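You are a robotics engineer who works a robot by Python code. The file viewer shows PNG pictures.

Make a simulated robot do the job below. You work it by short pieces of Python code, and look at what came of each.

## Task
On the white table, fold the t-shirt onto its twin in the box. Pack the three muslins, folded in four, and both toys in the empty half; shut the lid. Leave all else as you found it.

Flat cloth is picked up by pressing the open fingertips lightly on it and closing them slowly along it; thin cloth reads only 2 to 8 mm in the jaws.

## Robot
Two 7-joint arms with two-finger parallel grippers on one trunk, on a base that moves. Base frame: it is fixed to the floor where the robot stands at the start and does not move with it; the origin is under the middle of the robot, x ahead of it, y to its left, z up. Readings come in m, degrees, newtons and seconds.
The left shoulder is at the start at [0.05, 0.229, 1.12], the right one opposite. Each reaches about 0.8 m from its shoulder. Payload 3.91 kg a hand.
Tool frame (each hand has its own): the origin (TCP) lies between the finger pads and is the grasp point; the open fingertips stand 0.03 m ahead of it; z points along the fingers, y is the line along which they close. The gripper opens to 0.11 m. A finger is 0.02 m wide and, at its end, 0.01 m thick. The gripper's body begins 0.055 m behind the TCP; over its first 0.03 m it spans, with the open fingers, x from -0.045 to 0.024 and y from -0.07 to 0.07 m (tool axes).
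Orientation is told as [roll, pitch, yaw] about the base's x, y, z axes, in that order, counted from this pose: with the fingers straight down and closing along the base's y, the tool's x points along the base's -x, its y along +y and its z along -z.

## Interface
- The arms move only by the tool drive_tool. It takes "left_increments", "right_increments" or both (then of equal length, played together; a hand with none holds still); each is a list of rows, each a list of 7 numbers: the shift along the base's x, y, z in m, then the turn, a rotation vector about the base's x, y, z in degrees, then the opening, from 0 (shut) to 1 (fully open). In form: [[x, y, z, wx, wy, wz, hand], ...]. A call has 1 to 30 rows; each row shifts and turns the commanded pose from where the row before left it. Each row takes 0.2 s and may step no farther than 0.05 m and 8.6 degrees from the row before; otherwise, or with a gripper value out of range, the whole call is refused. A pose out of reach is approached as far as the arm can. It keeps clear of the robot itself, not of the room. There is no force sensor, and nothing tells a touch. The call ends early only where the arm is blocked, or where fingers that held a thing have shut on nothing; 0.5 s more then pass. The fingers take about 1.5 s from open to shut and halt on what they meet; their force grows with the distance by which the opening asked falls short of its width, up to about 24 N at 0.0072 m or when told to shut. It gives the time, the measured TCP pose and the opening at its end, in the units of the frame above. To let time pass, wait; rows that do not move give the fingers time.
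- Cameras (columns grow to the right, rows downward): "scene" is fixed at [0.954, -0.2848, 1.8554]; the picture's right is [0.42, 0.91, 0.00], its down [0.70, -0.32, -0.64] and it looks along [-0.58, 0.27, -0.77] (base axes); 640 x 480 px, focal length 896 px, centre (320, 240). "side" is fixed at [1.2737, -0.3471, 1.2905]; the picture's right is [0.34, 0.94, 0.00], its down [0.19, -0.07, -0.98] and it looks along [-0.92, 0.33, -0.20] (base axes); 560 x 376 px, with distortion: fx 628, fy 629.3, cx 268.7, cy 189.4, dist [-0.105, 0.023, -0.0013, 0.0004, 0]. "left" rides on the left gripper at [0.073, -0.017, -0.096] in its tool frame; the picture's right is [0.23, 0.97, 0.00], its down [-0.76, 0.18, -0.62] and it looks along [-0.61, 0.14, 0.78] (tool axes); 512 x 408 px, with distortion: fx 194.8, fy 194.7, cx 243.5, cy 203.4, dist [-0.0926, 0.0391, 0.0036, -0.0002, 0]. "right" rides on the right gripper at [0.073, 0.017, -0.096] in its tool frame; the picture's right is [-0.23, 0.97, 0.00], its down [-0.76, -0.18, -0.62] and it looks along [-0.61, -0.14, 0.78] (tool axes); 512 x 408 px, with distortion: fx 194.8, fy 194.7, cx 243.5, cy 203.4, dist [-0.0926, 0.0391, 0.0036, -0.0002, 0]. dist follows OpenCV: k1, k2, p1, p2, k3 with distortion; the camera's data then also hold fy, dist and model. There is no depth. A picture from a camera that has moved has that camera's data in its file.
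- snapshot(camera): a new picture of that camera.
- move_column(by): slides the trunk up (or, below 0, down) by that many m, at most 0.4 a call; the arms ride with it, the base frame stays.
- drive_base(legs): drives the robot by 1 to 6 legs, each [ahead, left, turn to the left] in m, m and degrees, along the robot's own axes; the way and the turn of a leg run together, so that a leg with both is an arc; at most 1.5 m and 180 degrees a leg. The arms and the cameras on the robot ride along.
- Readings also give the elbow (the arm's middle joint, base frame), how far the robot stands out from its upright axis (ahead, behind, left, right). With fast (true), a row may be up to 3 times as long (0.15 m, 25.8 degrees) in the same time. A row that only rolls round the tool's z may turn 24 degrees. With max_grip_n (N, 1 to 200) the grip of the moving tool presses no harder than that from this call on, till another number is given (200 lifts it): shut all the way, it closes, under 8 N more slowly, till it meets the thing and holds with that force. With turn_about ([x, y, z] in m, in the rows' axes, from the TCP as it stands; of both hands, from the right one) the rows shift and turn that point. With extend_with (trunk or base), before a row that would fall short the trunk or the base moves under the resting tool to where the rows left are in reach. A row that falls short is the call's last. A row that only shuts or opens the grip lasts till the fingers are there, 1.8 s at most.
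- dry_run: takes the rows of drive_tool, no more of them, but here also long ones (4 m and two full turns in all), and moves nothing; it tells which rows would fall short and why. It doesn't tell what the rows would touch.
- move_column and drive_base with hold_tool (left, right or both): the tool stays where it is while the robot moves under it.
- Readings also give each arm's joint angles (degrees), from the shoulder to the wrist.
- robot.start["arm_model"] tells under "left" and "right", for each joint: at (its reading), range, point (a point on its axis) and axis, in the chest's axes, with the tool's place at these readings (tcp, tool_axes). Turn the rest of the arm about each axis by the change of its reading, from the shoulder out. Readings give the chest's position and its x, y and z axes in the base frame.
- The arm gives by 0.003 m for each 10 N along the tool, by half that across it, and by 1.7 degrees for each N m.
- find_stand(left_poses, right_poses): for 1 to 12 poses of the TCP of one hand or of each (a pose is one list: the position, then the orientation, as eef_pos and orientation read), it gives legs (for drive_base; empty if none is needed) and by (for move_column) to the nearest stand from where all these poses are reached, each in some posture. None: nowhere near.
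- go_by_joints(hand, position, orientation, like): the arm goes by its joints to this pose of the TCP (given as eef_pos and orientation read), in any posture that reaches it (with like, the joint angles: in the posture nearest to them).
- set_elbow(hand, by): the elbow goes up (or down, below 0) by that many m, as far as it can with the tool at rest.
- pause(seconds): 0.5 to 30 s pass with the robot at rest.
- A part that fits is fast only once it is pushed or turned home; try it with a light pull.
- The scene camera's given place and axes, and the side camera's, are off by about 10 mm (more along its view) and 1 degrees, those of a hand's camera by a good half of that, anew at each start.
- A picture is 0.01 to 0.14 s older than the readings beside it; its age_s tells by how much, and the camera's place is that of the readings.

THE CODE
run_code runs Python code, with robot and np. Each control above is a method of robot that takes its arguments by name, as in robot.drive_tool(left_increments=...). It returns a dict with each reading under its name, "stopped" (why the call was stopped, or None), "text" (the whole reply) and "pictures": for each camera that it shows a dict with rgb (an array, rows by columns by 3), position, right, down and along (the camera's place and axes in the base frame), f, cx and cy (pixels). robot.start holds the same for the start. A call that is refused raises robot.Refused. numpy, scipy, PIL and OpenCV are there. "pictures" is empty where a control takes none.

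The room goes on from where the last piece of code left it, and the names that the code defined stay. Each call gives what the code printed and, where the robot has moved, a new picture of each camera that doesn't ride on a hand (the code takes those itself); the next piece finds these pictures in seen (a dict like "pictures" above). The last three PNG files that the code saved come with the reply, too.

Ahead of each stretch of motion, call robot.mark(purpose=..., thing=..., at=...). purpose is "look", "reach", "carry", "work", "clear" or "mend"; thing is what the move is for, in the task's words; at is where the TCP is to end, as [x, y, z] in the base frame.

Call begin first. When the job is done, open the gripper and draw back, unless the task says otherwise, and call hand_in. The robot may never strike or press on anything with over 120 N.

Request:
begin()

```text
The code runs in /workdir/runs/start0.
clock: 0.0
left_eef_pos: [0.4236, 0.1512, 1.1941]
left_orientation: [-0.1, 0.5, 0.3]
left_grip_width: 0.11
left_joint angles: [142.7, 30.3, -115.7, 88.4, -46.0, 97.0, -129.4]
left_elbow: [0.224, 0.3701, 1.3349]
right_eef_pos: [0.3687, -0.1982, 1.1431]
right_orientation: [0.2, -0.5, -0.1]
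right_grip_width: 0.11
right_joint angles: [136.8, 48.0, -106.1, 109.9, -55.0, 97.9, -119.8]
right_elbow: [0.2059, -0.4469, 1.2781]
trunk travel left (down, up): [-0.34, 0.163]
robot x, y, heading: [0.0012, 0.0003, 0.2]
stands out: [0.47, 0.3, 0.44, 0.51]
chest position: [0.0001, -0.0, 1.1202]
chest axes: [[1.0, 0.0, 0.0], [0.0, 1.0, 0.0], [0.0, 0.0, 1.0]]
at 0 s; pictures: scene, side
```

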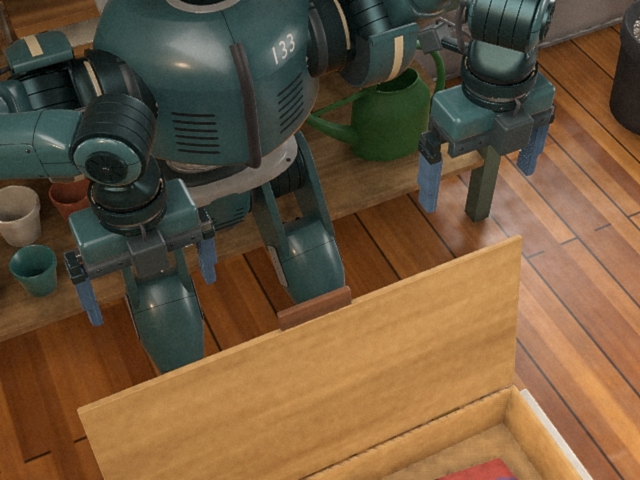

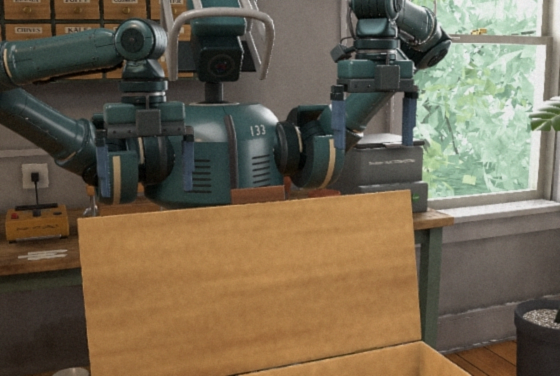

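```python
from PIL import Image
import json
print({k:(v if k not in('pictures',) else list(v.keys())) for k,v in robot.start.items()})
def sv(p,name,scale=1):
    im=Image.fromarray(p['rgb'])
    if scale!=1: im=im.resize((int(im.width*scale),int(im.height*scale)),Image.LANCZOS)
    im.save(name)
P={}
for c in ['left','right']:
    r=robot.snapshot(camera=c)
    p=r['pictures'][c]; P[c]=p
    print(c,{k:v for k,v in p.items() if k!='rgb'})
    sv(p,c+'.png',2)
```

```text
{'stopped': None, 'text': 'clock: 0.0\nleft_eef_pos: [0.4236, 0.1512, 1.1941]\nleft_orientation: [-0.1, 0.5, 0.3]\nleft_grip_width: 0.11\nleft_joint angles: [142.7, 30.3, -115.7, 88.4, -46.0, 97.0, -129.4]\nleft_elbow: [0.224, 0.3701, 1.3349]\nright_eef_pos: [0.3687, -0.1982, 1.1431]\nright_orientation: [0.2, -0.5, -0.1]\nright_grip_width: 0.11\nright_joint angles: [136.8, 48.0, -106.1, 109.9, -55.0, 97.9, -119.8]\nright_elbow: [0.2059, -0.4469, 1.2781]\ntrunk travel left (down, up): [-0.34, 0.163]\nrobot x, y, heading: [0.0012, 0.0003, 0.2]\nstands out: [0.47, 0.3, 0.44, 0.51]\nchest position: [0.0001, -0.0, 1.1202]\nchest axes: [[1.0, 0.0, 0.0], [0.0, 1.0, 0.0], [0.0, 0.0, 1.0]]', 'clock': 0.0, 'left_eef_pos': [0.4236, 0.1512, 1.1941], 'left_orientation': [-0.1, 0.5, 0.3], 'left_grip_width': 0.11, 'left_joint angles': [142.7, 30.3, -115.7, 88.4, -46.0, 97.0, -129.4], 'left_elbow': [0.224, 0.3701, 1.3349], 'right_eef_pos': [0.3687, -0.1982, 1.1431], 'right_orientation': [0.2, -0.5, -0.1], 'right_grip_width': 0.11, 'right_joint angles': [136.8, 48.0, -106.1, 109.9, -55.0, 97.9, -119.8], 'right_elbow': [0.2059, -0.4469, 1.2781], 'trunk travel left (down, up)': [-0.34, 0.163], 'robot x, y, heading': [0.0012, 0.0003, 0.2], 'stands out': [0.47, 0.3, 0.44, 0.51], 'chest position': [0.0001, -0.0, 1.1202], 'chest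 axes': [[1.0, 0.0, 0.0], [0.0, 1.0, 0.0], [0.0, 0.0, 1.0]], 'pictures': ['scene', 'right', 'left', 'side'], 'arm_model': {'left': {'at': [142.74, 30.31, -115.73, 88.37, -46.04, 97.05, -129.39], 'range': [[-66.0, 170.0], [-23.0, 147.0], [-147.0, 147.0], [2.0, 144.0], [-164.0, 164.0], [-115.0, 115.0], [-172.0, 172.0]], 'point': [[0.05, 0.1646, 0.0], [0.05, 0.229, 0.0], [0.0986, 0.2759, 0.0639], [0.2245, 0.3699, 0.215], [0.2955, 0.3072, 0.24], [0.4252, 0.1515, 0.2642], [0.4247, 0.1514, 0.2092]], 'axis': [[0.0, -1.0, 0.0], [-0.7959, 0.0, 0.6054], [-0.5227, -0.5046, -0.6871], [0.5844, 0.3748, -0.7198], [-0.6354, 0.763, -0.1186], [0.769, 0.6392, -0.0073], [0.0083, 0.0015, 1.0]], 'slides': [False, False, False, False, False, False, False], 'tcp': [0.4236, 0.1512, 0.0742], 'tool_axes': [[-0.9999, -0.0061, 0.0083], [-0.0061, 1.0, -0.0014], [-0.0083, -0.0015, -1.0]]}, 'right': {'at': [136.82, 48.02, -106.08, 109.91, -55.04, 97.93, -119.82], 'range': [[-66.0, 170.0], [-23.0, 147.0], [-147.0, 147.0], [2.0, 144.0], [-164.0, 164.0], [-115.0, 115.0], [-172.0, 172.0]], 'point': [[0.05, -0.1646, 0.0], [0.05, -0.229, 0.0], [0.0926, -0.2981, 0.0454], [0.2057, -0.4466, 0.1578], [0.2664, -0.3739, 0.1832], [0.3671, -0.1989, 0.2129], [0.3676, -0.1987, 0.1579]], 'axis': [[0.0, -1.0, 0.0], [0.7292, 0.0, -0.6843], [0.4577, -0.7433, 0.4878], [-0.5598, 0.1853, 0.8077], [0.4935, 0.8575, 0.1454], [-0.8663, 0.4995, -0.0056], [0.0086, 0.0037, -1.0]], 'slides': [False, False, False, False, False, False, False], 'tcp': [0.3687, -0.1982, 0.0229], 'tool_axes': [[-1.0, 0.0026, -0.0085], [0.0026, 1.0, 0.0037], [0.0086, 0.0037, -1.0]]}}}
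left {'position': array([0.3517, 0.1346, 1.2903]), 'right': array([-0.2313,  0.9728,  0.0013]), 'down': array([0.7668, 0.1814, 0.6157]), 'along': array([ 0.5987,  0.1434, -0.788 ]), 'f': 194.8, 'cx': 243.5, 'cy': 203.4, 'fy': 194.7, 'dist': array([-0.0926,  0.0391,  0.0036, -0.0002,  0.    ]), 'model': 'radial', 'age_s': 0.05}
right {'position': array([ 0.2952, -0.1821,  1.2385]), 'right': array([0.2315, 0.9728, 0.0058]), 'down': array([ 0.7563, -0.1837,  0.6278]), 'along': array([ 0.6119, -0.141 , -0.7783]), 'f': 194.8, 'cx': 243.5, 'cy': 203.4, 'fy': 194.7, 'dist': array([-0.0926,  0.0391,  0.0036, -0.0002,  0.    ]), 'model': 'radial', 'age_s': 0.048}
at 0 s; pictures: left.png, right.png
```

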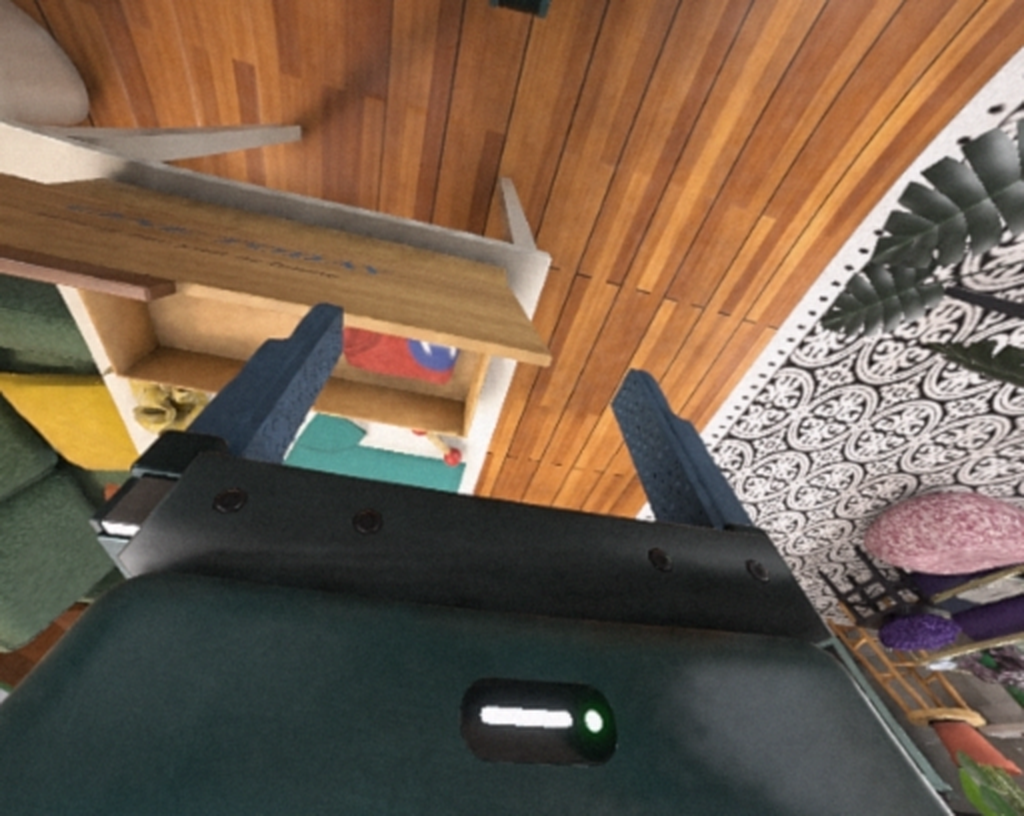

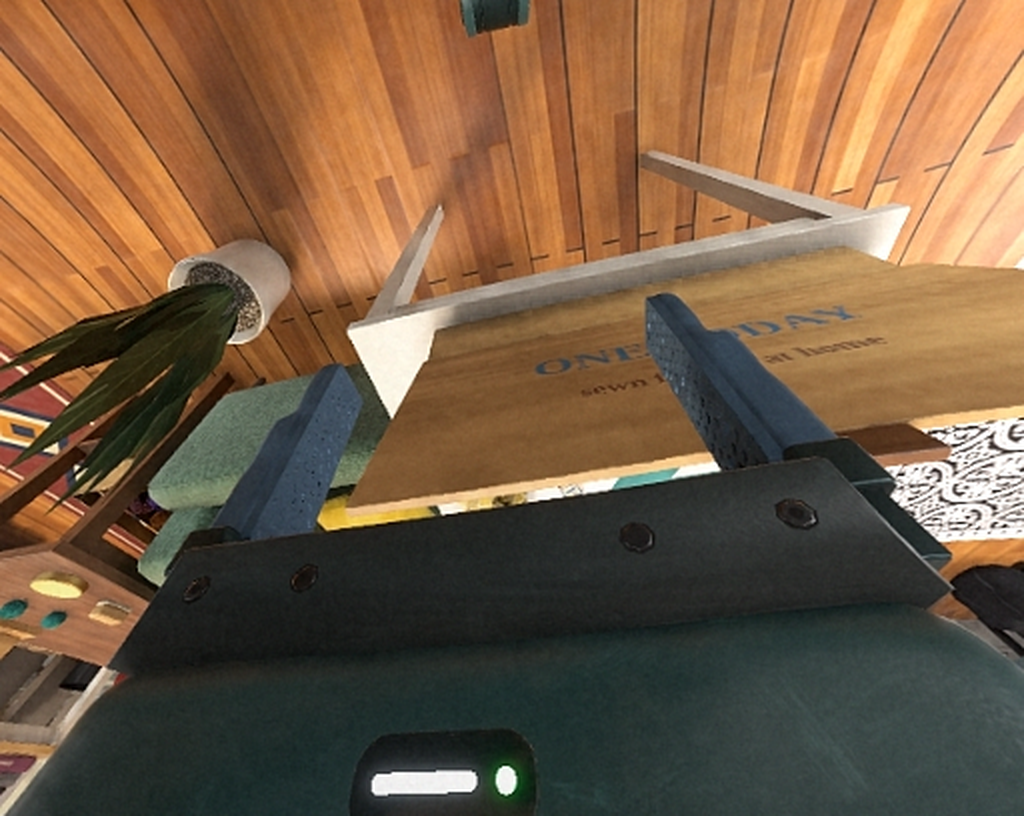

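```python
import cv2
from scipy.spatial.transform import Rotation as Rot
def K_of(p):
    return np.array([[p['f'],0,p['cx']],[0,p.get('fy',p['f']),p['cy']],[0,0,1.]])
def D_of(p):
    return np.array(p['dist'],float) if 'dist' in p and p['dist'] is not None else np.zeros(5)
def Rm(p):
    R=np.array([p['right'],p['down'],p['along']],float).T
    u,s,vt=np.linalg.svd(R); return u@vt
def ray(p,uv):
    n=cv2.undistortPointsIter(np.array([[uv]],float),K_of(p),D_of(p),None,None,(cv2.TERM_CRITERIA_COUNT|cv2.TERM_CRITERIA_EPS,100,1e-9))[0,0]
    d=Rm(p)@np.array([n[0],n[1],1.]); return np.array(p['position'],float),d/np.linalg.norm(d)
def onz(p,uv,z):
    o,d=ray(p,uv); return o+d*(z-o[2])/d[2]
def proj(p,X):
    X=np.atleast_2d(np.array(X,float)); c=(X-np.array(p['position']))@Rm(p)
    uv,_=cv2.projectPoints(c,np.zeros(3),np.zeros(3),K_of(p),D_of(p)); return uv[:,0]
def tri(obs):
    A=np.zeros((3,3));b=np.zeros(3)
    for p,uv in obs:
        o,d=ray(p,uv); M=np.eye(3)-np.outer(d,d); A+=M;b+=M@o
    X=np.linalg.solve(A,b)
    return X,[float(np.linalg.norm(proj(p,X)[0]-uv).round(1)) for p,uv in obs]
def ortho(p,z,x0,x1,y0,y1,res=0.002):
    # top view: up = +x, left = +y
    xs=np.arange(x1,x0,-res); ys=np.arange(y1,y0,-res)
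    XX,YY=np.meshgrid(xs,ys,indexing='ij')
    pts=np.stack([XX.ravel(),YY.ravel(),np.full(XX.size,z)],1)
    c=(pts-np.array(p['position']))@Rm(p)
    ok=(c[:,2]>0.02)&(np.hypot(c[:,0],c[:,1])<2.2*c[:,2])
    n=c[:,:2]/np.where(ok,c[:,2],1)[:,None]
    k1,k2,p1,p2,k3=D_of(p); r2=(n**2).sum(1); f=1+k1*r2+k2*r2**2+k3*r2**3
    x=n[:,0]*f+2*p1*n[:,0]*n[:,1]+p2*(r2+2*n[:,0]**2); y=n[:,1]*f+p1*(r2+2*n[:,1]**2)+2*p2*n[:,0]*n[:,1]
    K=K_of(p); u=np.where(ok,K[0,0]*x+K[0,2],-10); v=np.where(ok,K[1,1]*y+K[1,2],-10)
    return cv2.remap(p['rgb'],u.reshape(XX.shape).astype(np.float32),v.reshape(XX.shape).astype(np.float32),cv2.INTER_CUBIC)
def gridded(img,x0,x1,y0,y1,res,step=0.1):
    img=img.copy(); ov=img.copy()
    for x in np.arange(np.ceil(x0/step)*step,x1,step):
        r=int(round((x1-x)/res)); cv2.line(ov,(0,r),(img.shape[1],r),(0,255,255),1)
    for y in np.arange(np.ceil(y0/step)*step,y1,step):
        c=int(round((y1-y)/res)); cv2.line(ov,(c,0),(c,img.shape[0]),(0,255,255),1)
    img=cv2.addWeighted(ov,0.35,img,0.65,0)
    for x in np.arange(np.ceil(x0/step)*step,x1,step):
        r=int(round((x1-x)/res)); cv2.putText(img,'%.2f'%x,(2,r-2),0,0.4,(255,255,0),1)
    for y in np.arange(np.ceil(y0/step)*step,y1,step):
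        c=int(round((y1-y)/res)); cv2.putText(img,'%.2f'%y,(c+2,12),0,0.4,(255,255,0),1)
    return img
def topview(p,z,x0,x1,y0,y1,res,name,step=0.1):
    Image.fromarray(gridded(ortho(p,z,x0,x1,y0,y1,res),x0,x1,y0,y1,res,step)).save(name)
S0=robot.start['pictures']
for k in S0: print(k,{a:b for a,b in S0[k].items() if a!='rgb'})
topview(P['left'],0,-0.6,3.0,-2,2.5,0.005,'a.png',0.5)
topview(P['right'],0,-0.6,3.0,-2.5,2,0.005,'b.png',0.5)
sv(S0['scene'],'c.png',2)
```

```text
scene {'position': array([ 0.954 , -0.2848,  1.8554]), 'right': array([0.4192, 0.9079, 0.    ]), 'down': array([ 0.6953, -0.321 , -0.643 ]), 'along': array([-0.5838,  0.2696, -0.7658]), 'f': 895.7, 'cx': 320.0, 'cy': 240.0, 'age_s': 0.042}
right {'position': array([ 0.2952, -0.1821,  1.2385]), 'right': array([0.2315, 0.9728, 0.0058]), 'down': array([ 0.7563, -0.1837,  0.6278]), 'along': array([ 0.6119, -0.141 , -0.7783]), 'f': 194.8, 'cx': 243.5, 'cy': 203.4, 'fy': 194.7, 'dist': array([-0.0926,  0.0391,  0.0036, -0.0002,  0.    ]), 'model': 'radial', 'age_s': 0.048}
left {'position': array([0.3517, 0.1346, 1.2903]), 'right': array([-0.2313,  0.9728,  0.0013]), 'down': array([0.7668, 0.1814, 0.6157]), 'along': array([ 0.5987,  0.1434, -0.788 ]), 'f': 194.8, 'cx': 243.5, 'cy': 203.4, 'fy': 194.7, 'dist': array([-0.0926,  0.0391,  0.0036, -0.0002,  0.    ]), 'model': 'radial', 'age_s': 0.05}
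side {'position': array([ 1.2737, -0.3471,  1.2905]), 'right': array([0.3394, 0.9406, 0.    ]), 'down': array([ 0.1907, -0.0688, -0.9792]), 'along': array([-0.9211,  0.3324, -0.2027]), 'f': 628.0, 'cx': 268.7, 'cy': 189.4, 'fy': 629.3, 'dist': array([-0.105 ,  0.023 , -0.0013,  0.0004,  0.    ]), 'model': 'radial', 'age_s': 0.045}
at 0 s; pictures: a.png, b.png, c.png
```

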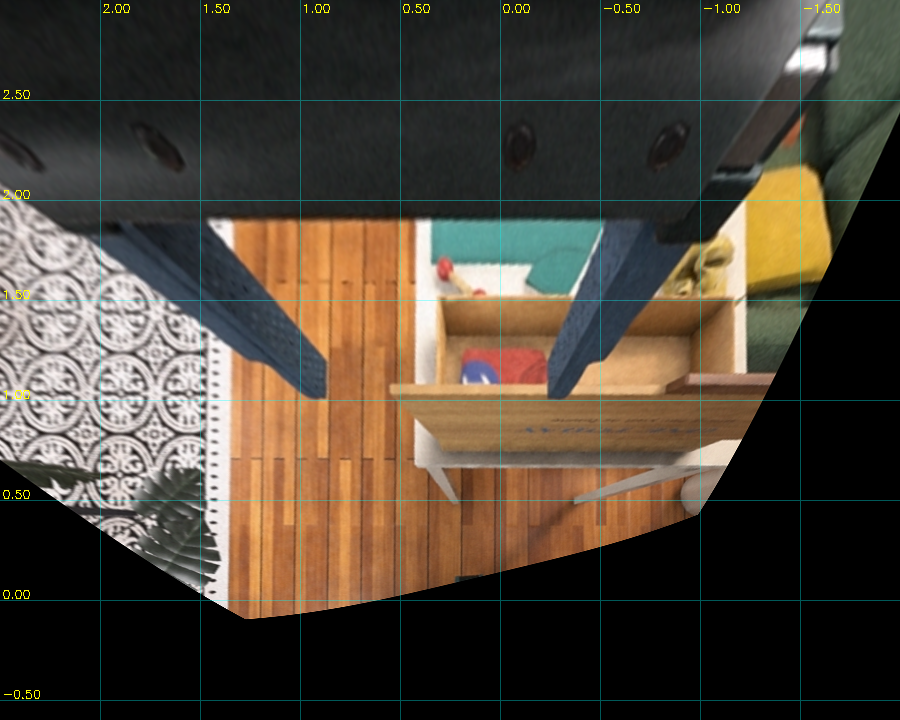

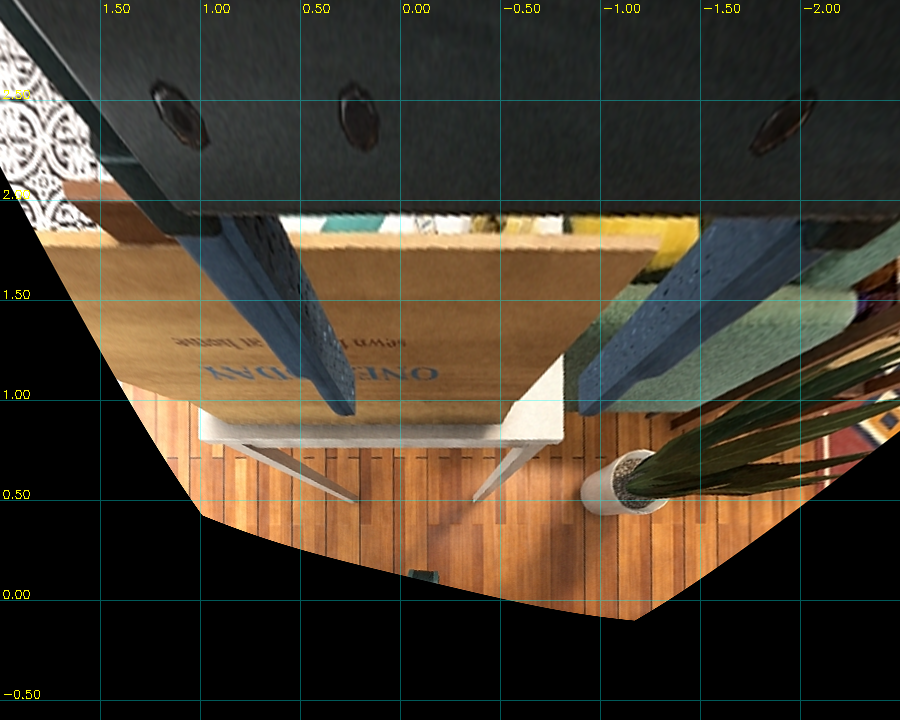

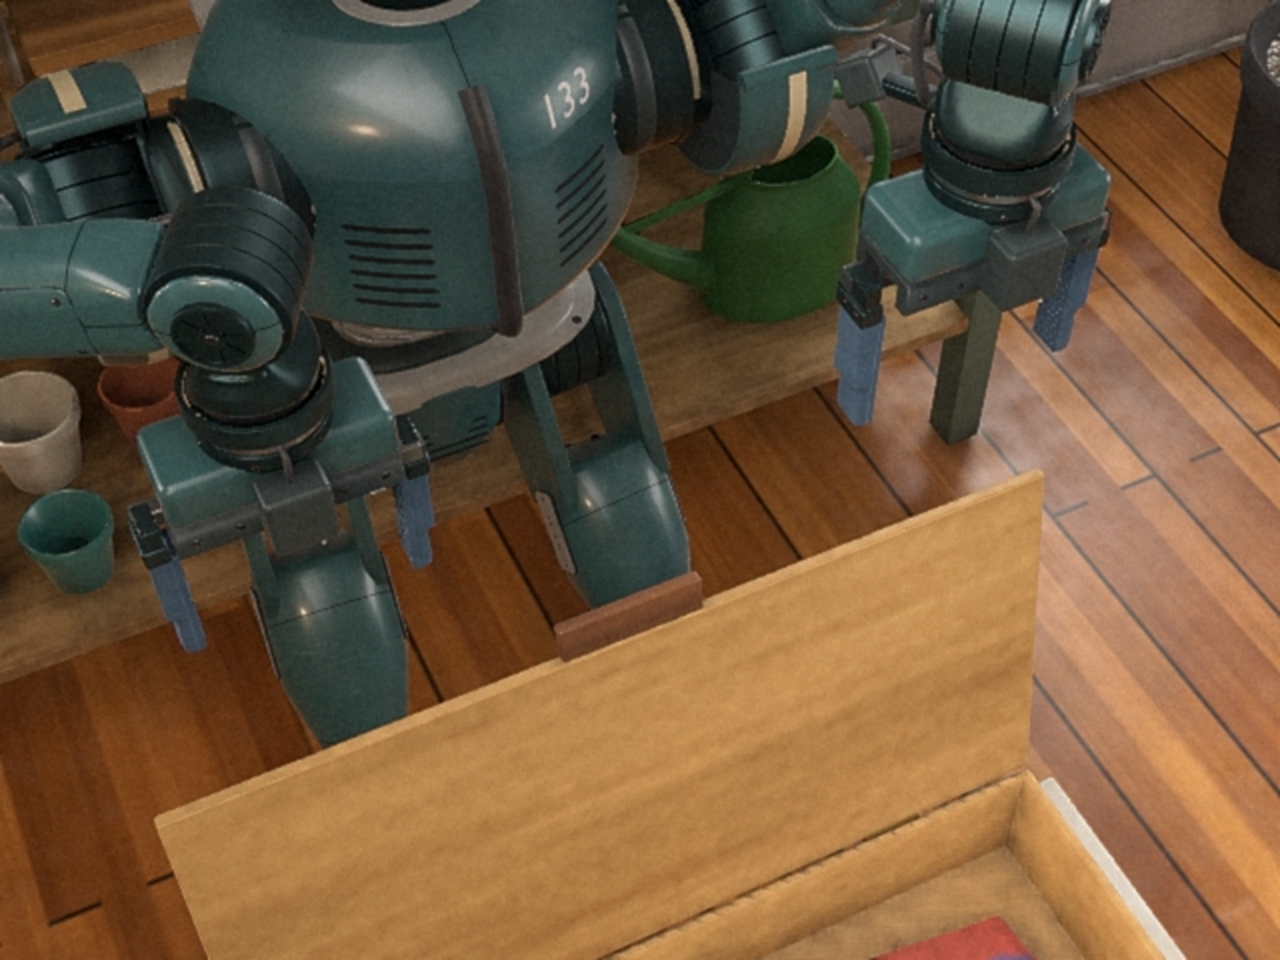

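```python
L,R,SC,SI=P['left'],P['right'],S0['scene'],S0['side']
print('table +y corner',tri([(R,(454,103.5)),(L,(274.5,128.5)),(SC,(526,389))]))
print('lid top +y',tri([(SC,(521,236)),(SI,(410,190)),(L,(275,180))]))
print('lid top -y',tri([(SC,(78.5,409)),(SI,(78,218)),(R,(173.5,255))]))
print('hinge +y',tri([(SC,(514,386)),(SI,(421,341))]))
print('handle +y',tri([(SC,(349,286)),(SI,(284,185))]))
print('handle -y',tri([(SC,(278,312)),(SI,(231,190))]))
for z in (0.7,0.72,0.75,0.78): print(z,onz(R,(173.5,164),z),onz(R,(454,103.5),z),onz(L,(274.5,128.5),z))
topview(L,0.74,0.3,1.2,-0.7,0.5,0.0012,'a.png',0.1)
Image.fromarray(np.rot90(L['rgb'],2)).resize((1536,1224),Image.LANCZOS).save('b.png')
Image.fromarray(np.rot90(R['rgb'],2)).resize((1536,1224),Image.LANCZOS).save('c.png')
```

```text
table +y corner (array([0.48626403, 0.25083795, 0.77348981]), [6.7, 1.5, 6.8])
lid top +y (array([0.45649132, 0.19072835, 1.09285439]), [3.7, 5.6, 6.5])
lid top -y (array([ 0.4688693 , -0.31422989,  1.09351735]), [1.5, 0.8, 2.0])
hinge +y (array([0.52242288, 0.17828309, 0.87059372]), [4.3, 3.5])
handle +y (array([ 0.45831029, -0.02637395,  1.11588149]), [3.1, 2.2])
handle -y (array([ 0.45659865, -0.10487825,  1.11370799]), [2.7, 1.9])
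0.7 [ 0.51485866 -0.45338739  0.7       ] [0.51813106 0.33411218 0.7       ] [0.50092286 0.26644598 0.7       ]
0.72 [ 0.50670049 -0.44331172  0.72      ] [0.50985136 0.31493995 0.72      ] [0.49586703 0.2619789  0.72      ]
0.75 [ 0.49446324 -0.42819822  0.75      ] [0.4974318  0.28618161 0.75      ] [0.48828328 0.25527827 0.75      ]
0.78 [ 0.48222599 -0.41308471  0.78      ] [0.48501224 0.25742327 0.78      ] [0.48069953 0.24857764 0.78      ]
at 0 s; pictures: a.png, b.png, c.png
```

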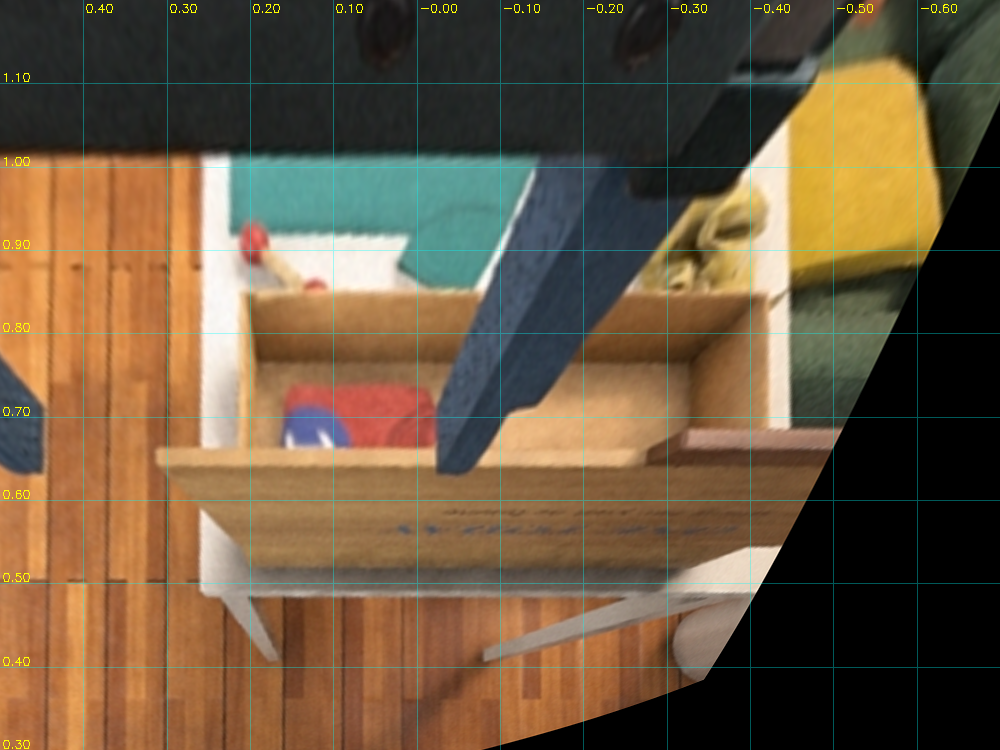

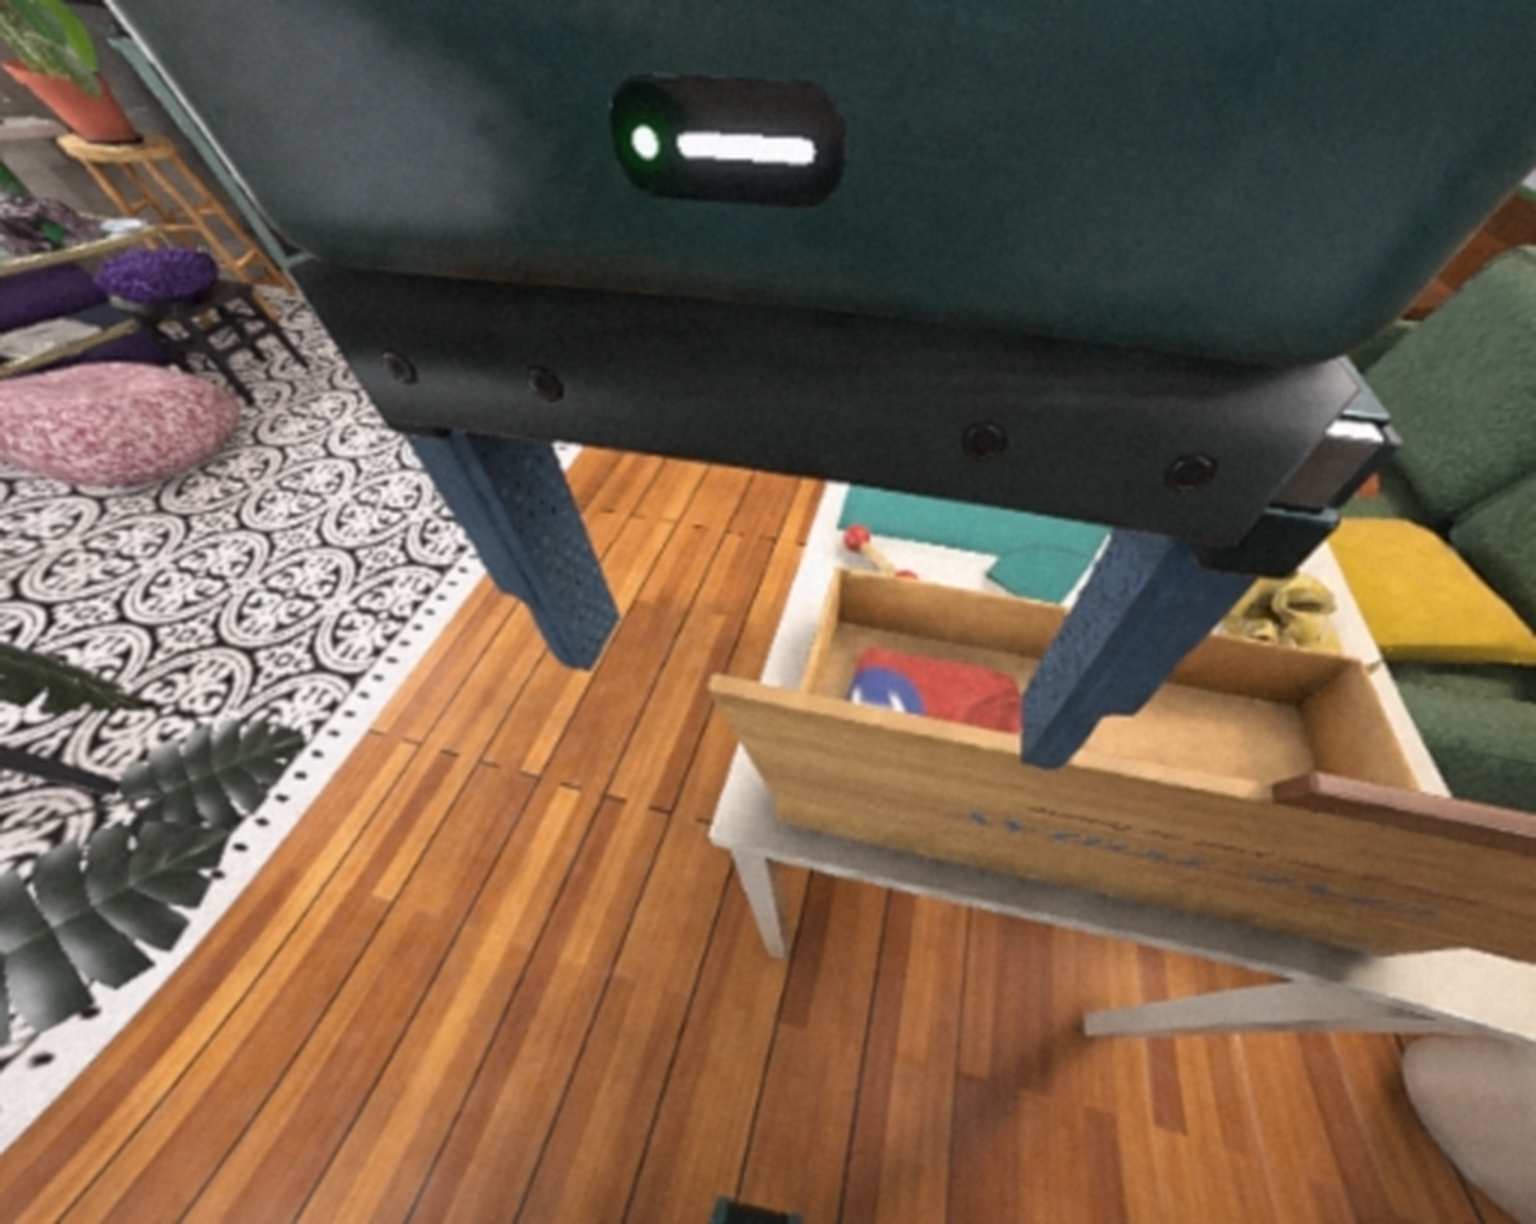

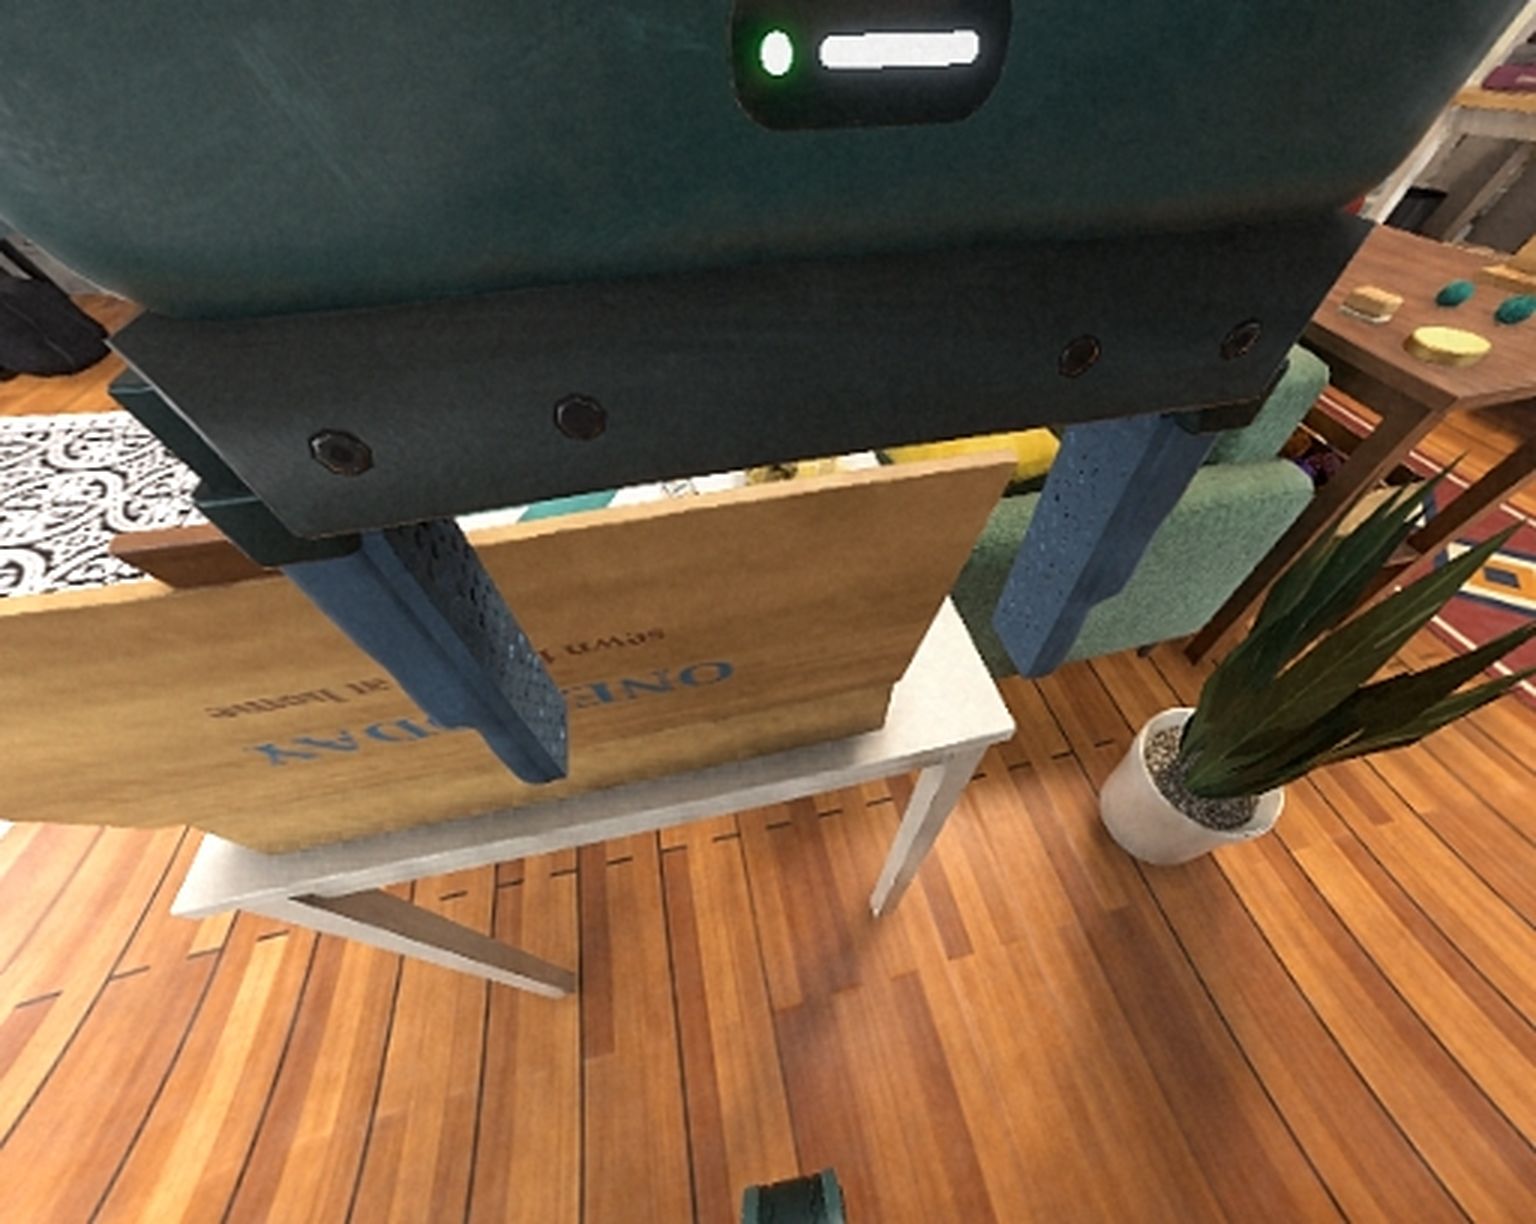

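```python
print('bench leg',onz(SC,(478,220),0)); print('black pot',onz(SC,(630,130),0))
print('plant leaf tip on floor proj', onz(L,(411,161),0), onz(L,(411,161),0.6),onz(L,(411,161),0.9))
print('bench top corner',tri([(SI,(452,222)),(SC,(478,220))]))
for z in (0.8,0.9,1.0): print(z,onz(SI,(452,216),z))
print('knee', onz(SC,(175,340),0.45), onz(SC,(315,275),0.45))
print('toe',onz(R,(247,17),0.0),onz(L,(260,7),0.0),tri([(R,(264,12)),(L,(274,8))]))
r=robot.find_stand(left_poses=[[1.1,0.1,0.8,0,0,-90],[1.1,-0.2,0.8,0,0,-90]],right_poses=[[0.65,0.1,0.85,0,0,-90],[0.65,-0.2,0.85,0,0,-90]]); print(r)
topview(SC,0,-1.2,0.4,-0.8,1.4,0.0025,'a.png',0.2)
sv(SI,'b.png',2)
```

```text
bench leg [-0.34318898  0.79391611  0.        ]
black pot [-0.46178447  1.39872197  0.        ]
plant leaf tip on floor proj [0.6424968  1.50029576 0.        ] [0.50727392 0.86523612 0.6       ] [0.43966248 0.5477063  0.9       ]
bench top corner (array([0.39965073, 0.24220819, 1.02298316]), [30.9, 42.0])
0.8 [-0.35661197  0.86903318  0.8       ]
0.9 [-0.02423441  0.62109573  0.9       ]
1.0 [0.30814316 0.37315829 1.        ]
knee [-0.00914186 -0.13922237  0.45      ] [-0.03920343  0.16290311  0.45      ]
toe [ 0.15731171 -0.12457295  0.        ] [0.12894068 0.16610234 0.        ] (array([-0.02082907,  0.19862509, -1.08879621]), [19.0, 15.4])
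{'stopped': None, 'text': 'legs: [[0.825, 0.375, 0.0], [0.0, 0.0, -90.0]]\nby: -0.1', 'legs': [[0.825, 0.375, 0.0], [0.0, 0.0, -90.0]], 'by': -0.1, 'pictures': {}}
at 0 s; pictures: scene, side, a.png, b.png
```

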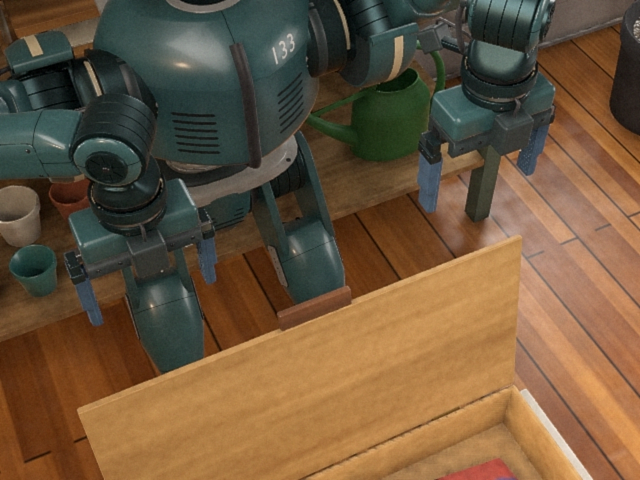

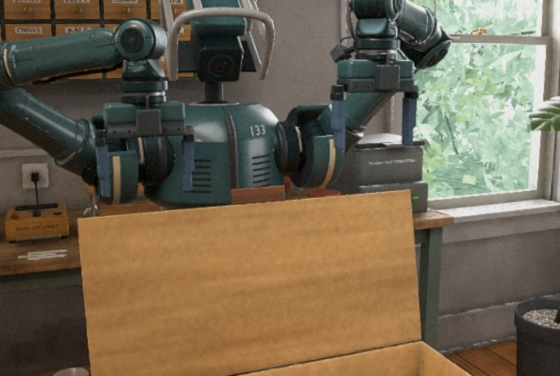

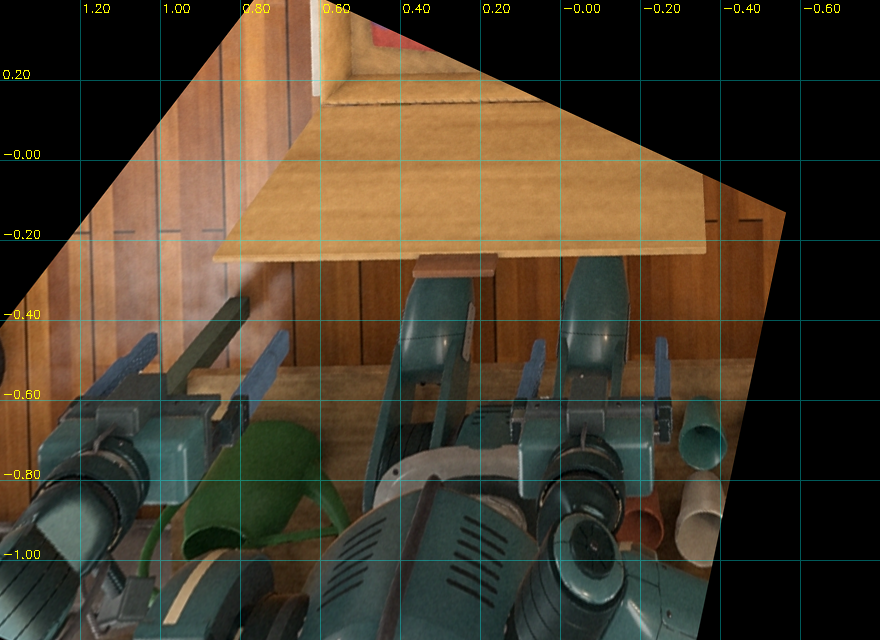

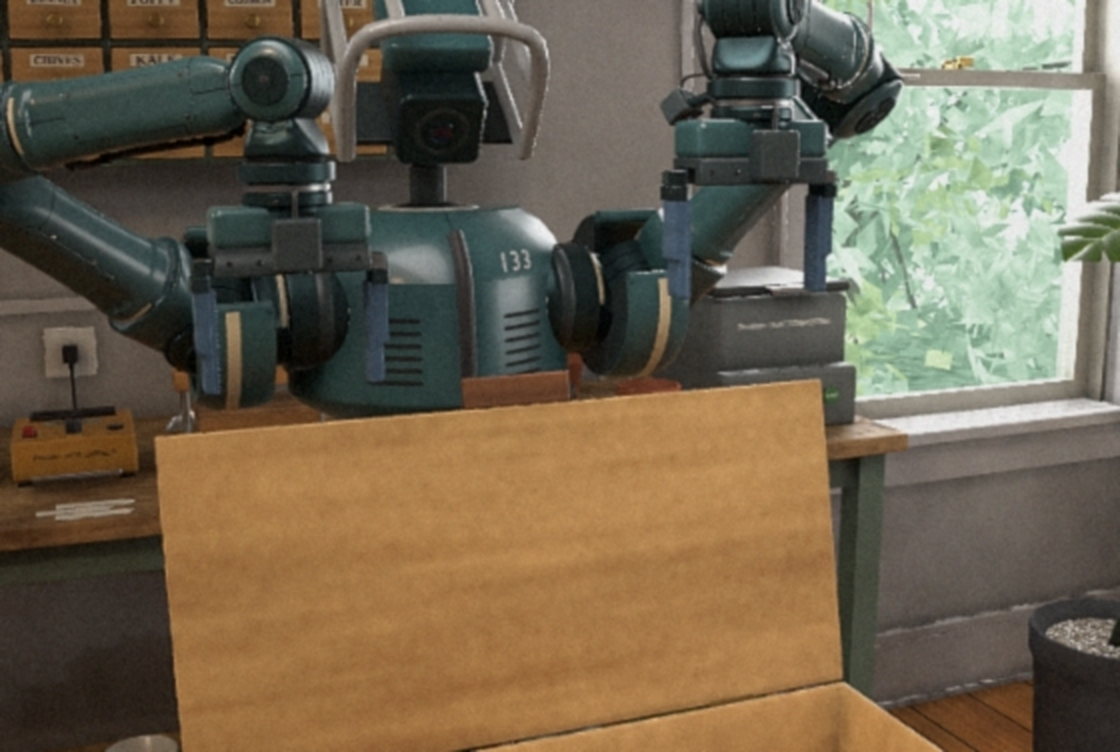

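```python
def snap(c):
    return robot.snapshot(camera=c)['pictures'][c]
ST={}
def show(r):
    global ST
    ST=r
    print({k:r[k] for k in ['stopped','clock','left_eef_pos','left_orientation','left_grip_width','right_eef_pos','right_orientation','right_grip_width','robot x, y, heading','chest position'] if k in r})
def up(p,name,s=2):
    Image.fromarray(np.rot90(p['rgb'],2)).resize((512*s,408*s),Image.LANCZOS).save(name)
robot.mark(purpose='reach',thing='the t-shirt on the white table',at=[1.05,0.1,1.15])
r=robot.drive_base(legs=[[0.04,0.27,0]]); show(r); print(r['text'])
L1=snap('left');R1=snap('right')
sv(L1,'a.png',2);sv(R1,'b.png',2)
```

```text
{'stopped': None, 'clock': 3.2, 'left_eef_pos': [0.4633, 0.4182, 1.1942], 'left_orientation': [-0.1, 0.5, 0.4], 'left_grip_width': 0.11, 'right_eef_pos': [0.4083, 0.0686, 1.1427], 'right_orientation': [0.2, -0.5, -0.1], 'right_grip_width': 0.11, 'robot x, y, heading': [0.039, 0.2662, -0.0], 'chest position': [0.0398, 0.2669, 1.12]}
clock: 3.2
left_eef_pos: [0.4633, 0.4182, 1.1942]
left_orientation: [-0.1, 0.5, 0.4]
left_grip_width: 0.11
left_joint angles: [142.7, 30.3, -115.7, 88.4, -46.0, 97.0, -129.4]
left_elbow: [0.264, 0.637, 1.3352]
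right_eef_pos: [0.4083, 0.0686, 1.1427]
right_orientation: [0.2, -0.5, -0.1]
right_grip_width: 0.11
right_joint angles: [136.8, 48.0, -106.1, 109.9, -55.0, 97.9, -119.8]
right_elbow: [0.2449, -0.1798, 1.278]
trunk travel left (down, up): [-0.34, 0.163]
robot x, y, heading: [0.039, 0.2662, -0.0]
stands out: [0.47, 0.3, 0.44, 0.51]
chest position: [0.0398, 0.2669, 1.12]
chest axes: [[1.0, 0.0, 0.0], [0.0, 1.0, -0.0002], [0.0, 0.0002, 1.0]]
at 3 s; pictures: scene, side, a.png, b.png
```

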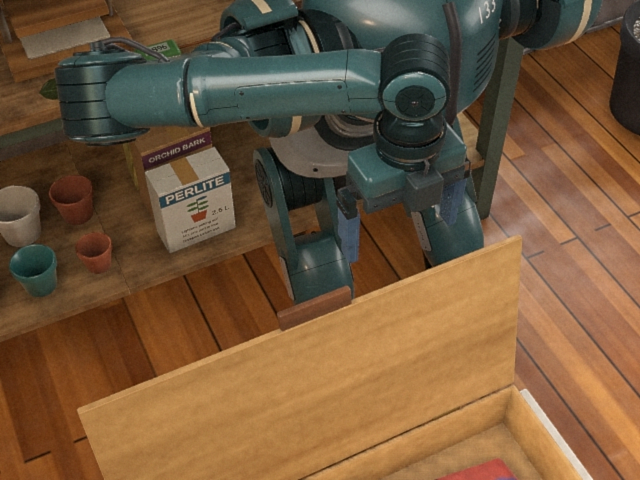

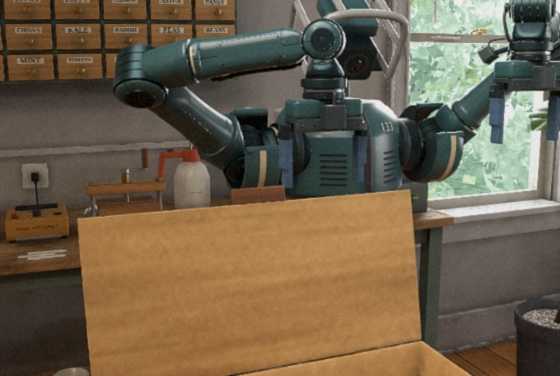

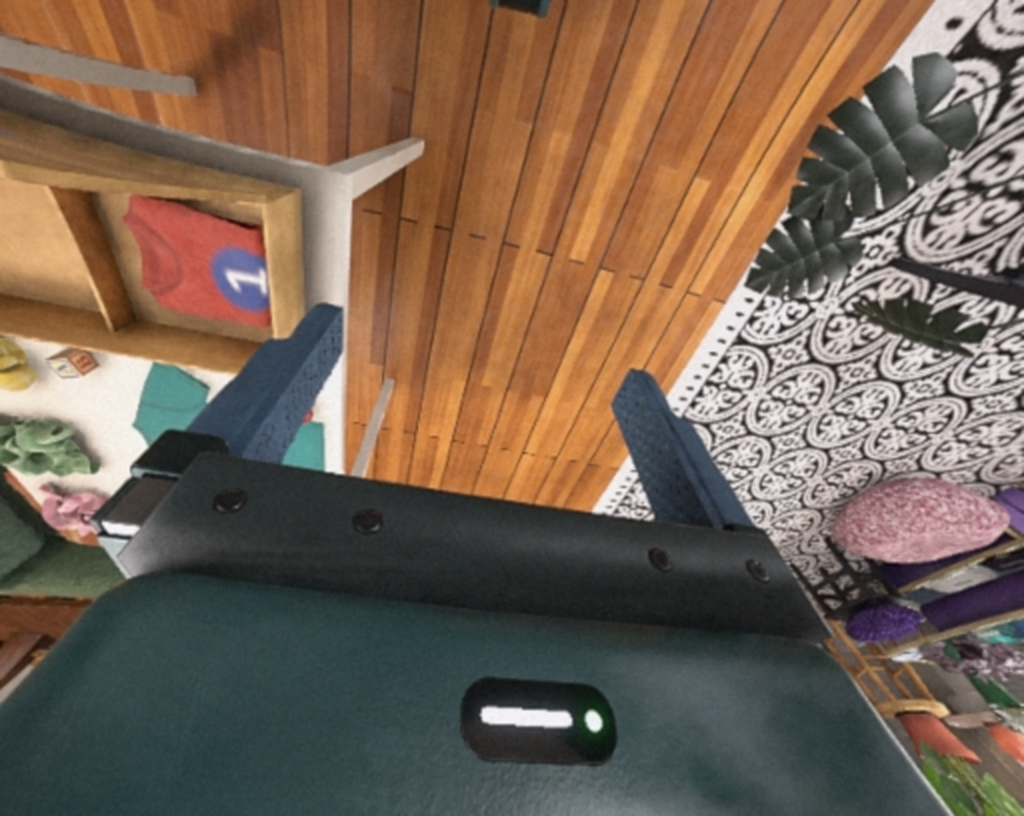

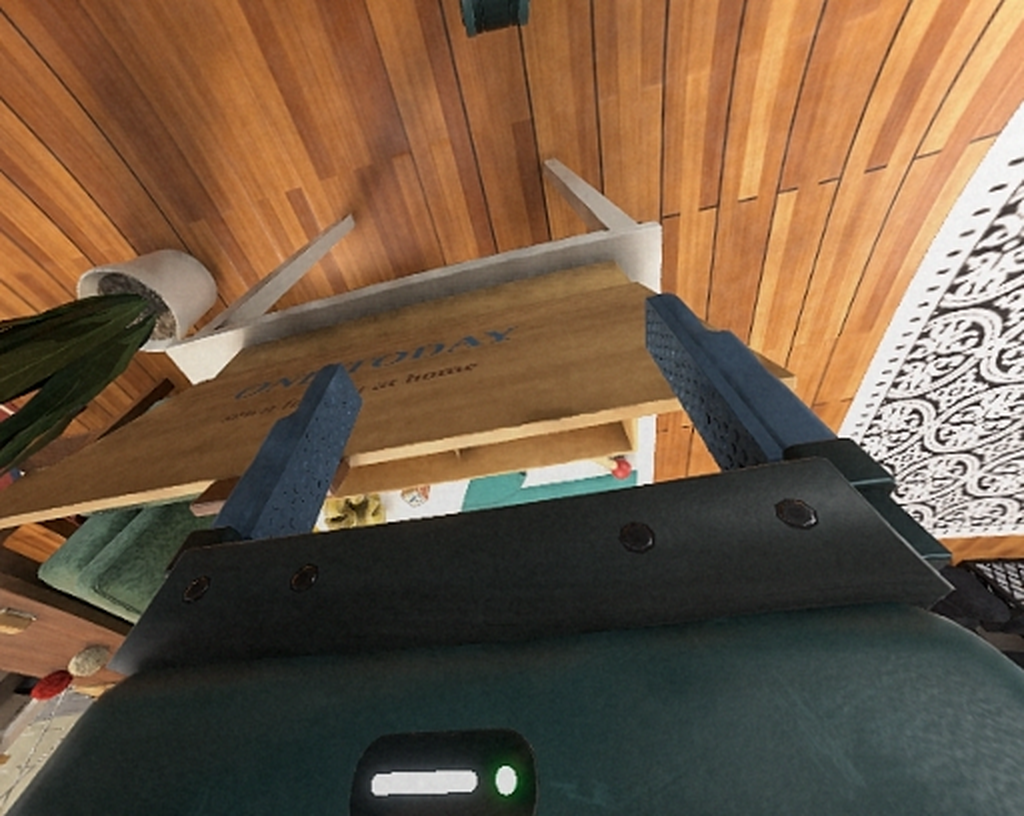

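```python
print('leaf1',tri([(L,(411,161)),(L1,(375,141))]))
print('leaf2',tri([(L,(439,124)),(L1,(398,91))]))
print('leaf3',tri([(L,(460,171)),(L1,(427,152))]))
print('leaf2 base',tri([(L,(482,72)),(L1,(434,42))]))
print('pouf',tri([(L,(432,270)),(L1,(417,264))]))
print('far leg',onz(L1,(194,190),0),'near leg',onz(L1,(210,73),0))
print('corner',tri([(L,(274.5,128.5)),(L1,(175.5,87)),(R,(454,103.5)),(R1,(330,111.5))]))
topview(L1,0.78,0.3,1.8,-0.7,0.5,0.0013,'a.png',0.1)
topview(L1,0.0,-0.4,2.6,-0.5,3,0.004,'b.png',0.5)
```

```text
leaf1 (array([0.55925634, 1.12272405, 0.35704669]), [0.6, 0.6])
leaf2 (array([0.35344936, 0.9957509 , 0.46903804]), [4.3, 4.3])
leaf3 (array([0.53742184, 1.4062835 , 0.38060514]), [1.2, 1.1])
leaf2 base (array([0.16968487, 1.10635169, 0.3376488 ]), [0.5, 0.5])
pouf (array([1.77085037, 2.8314366 , 0.01449558]), [0.7, 0.7])
far leg [1.32986605e+00 2.18154183e-01 2.22044605e-16] near leg [0.49952039 0.23356924 0.        ]
corner (array([0.48244837, 0.25505216, 0.77710381]), [2.2, 2.1, 2.3, 0.4])
at 3 s; pictures: a.png, b.png
```

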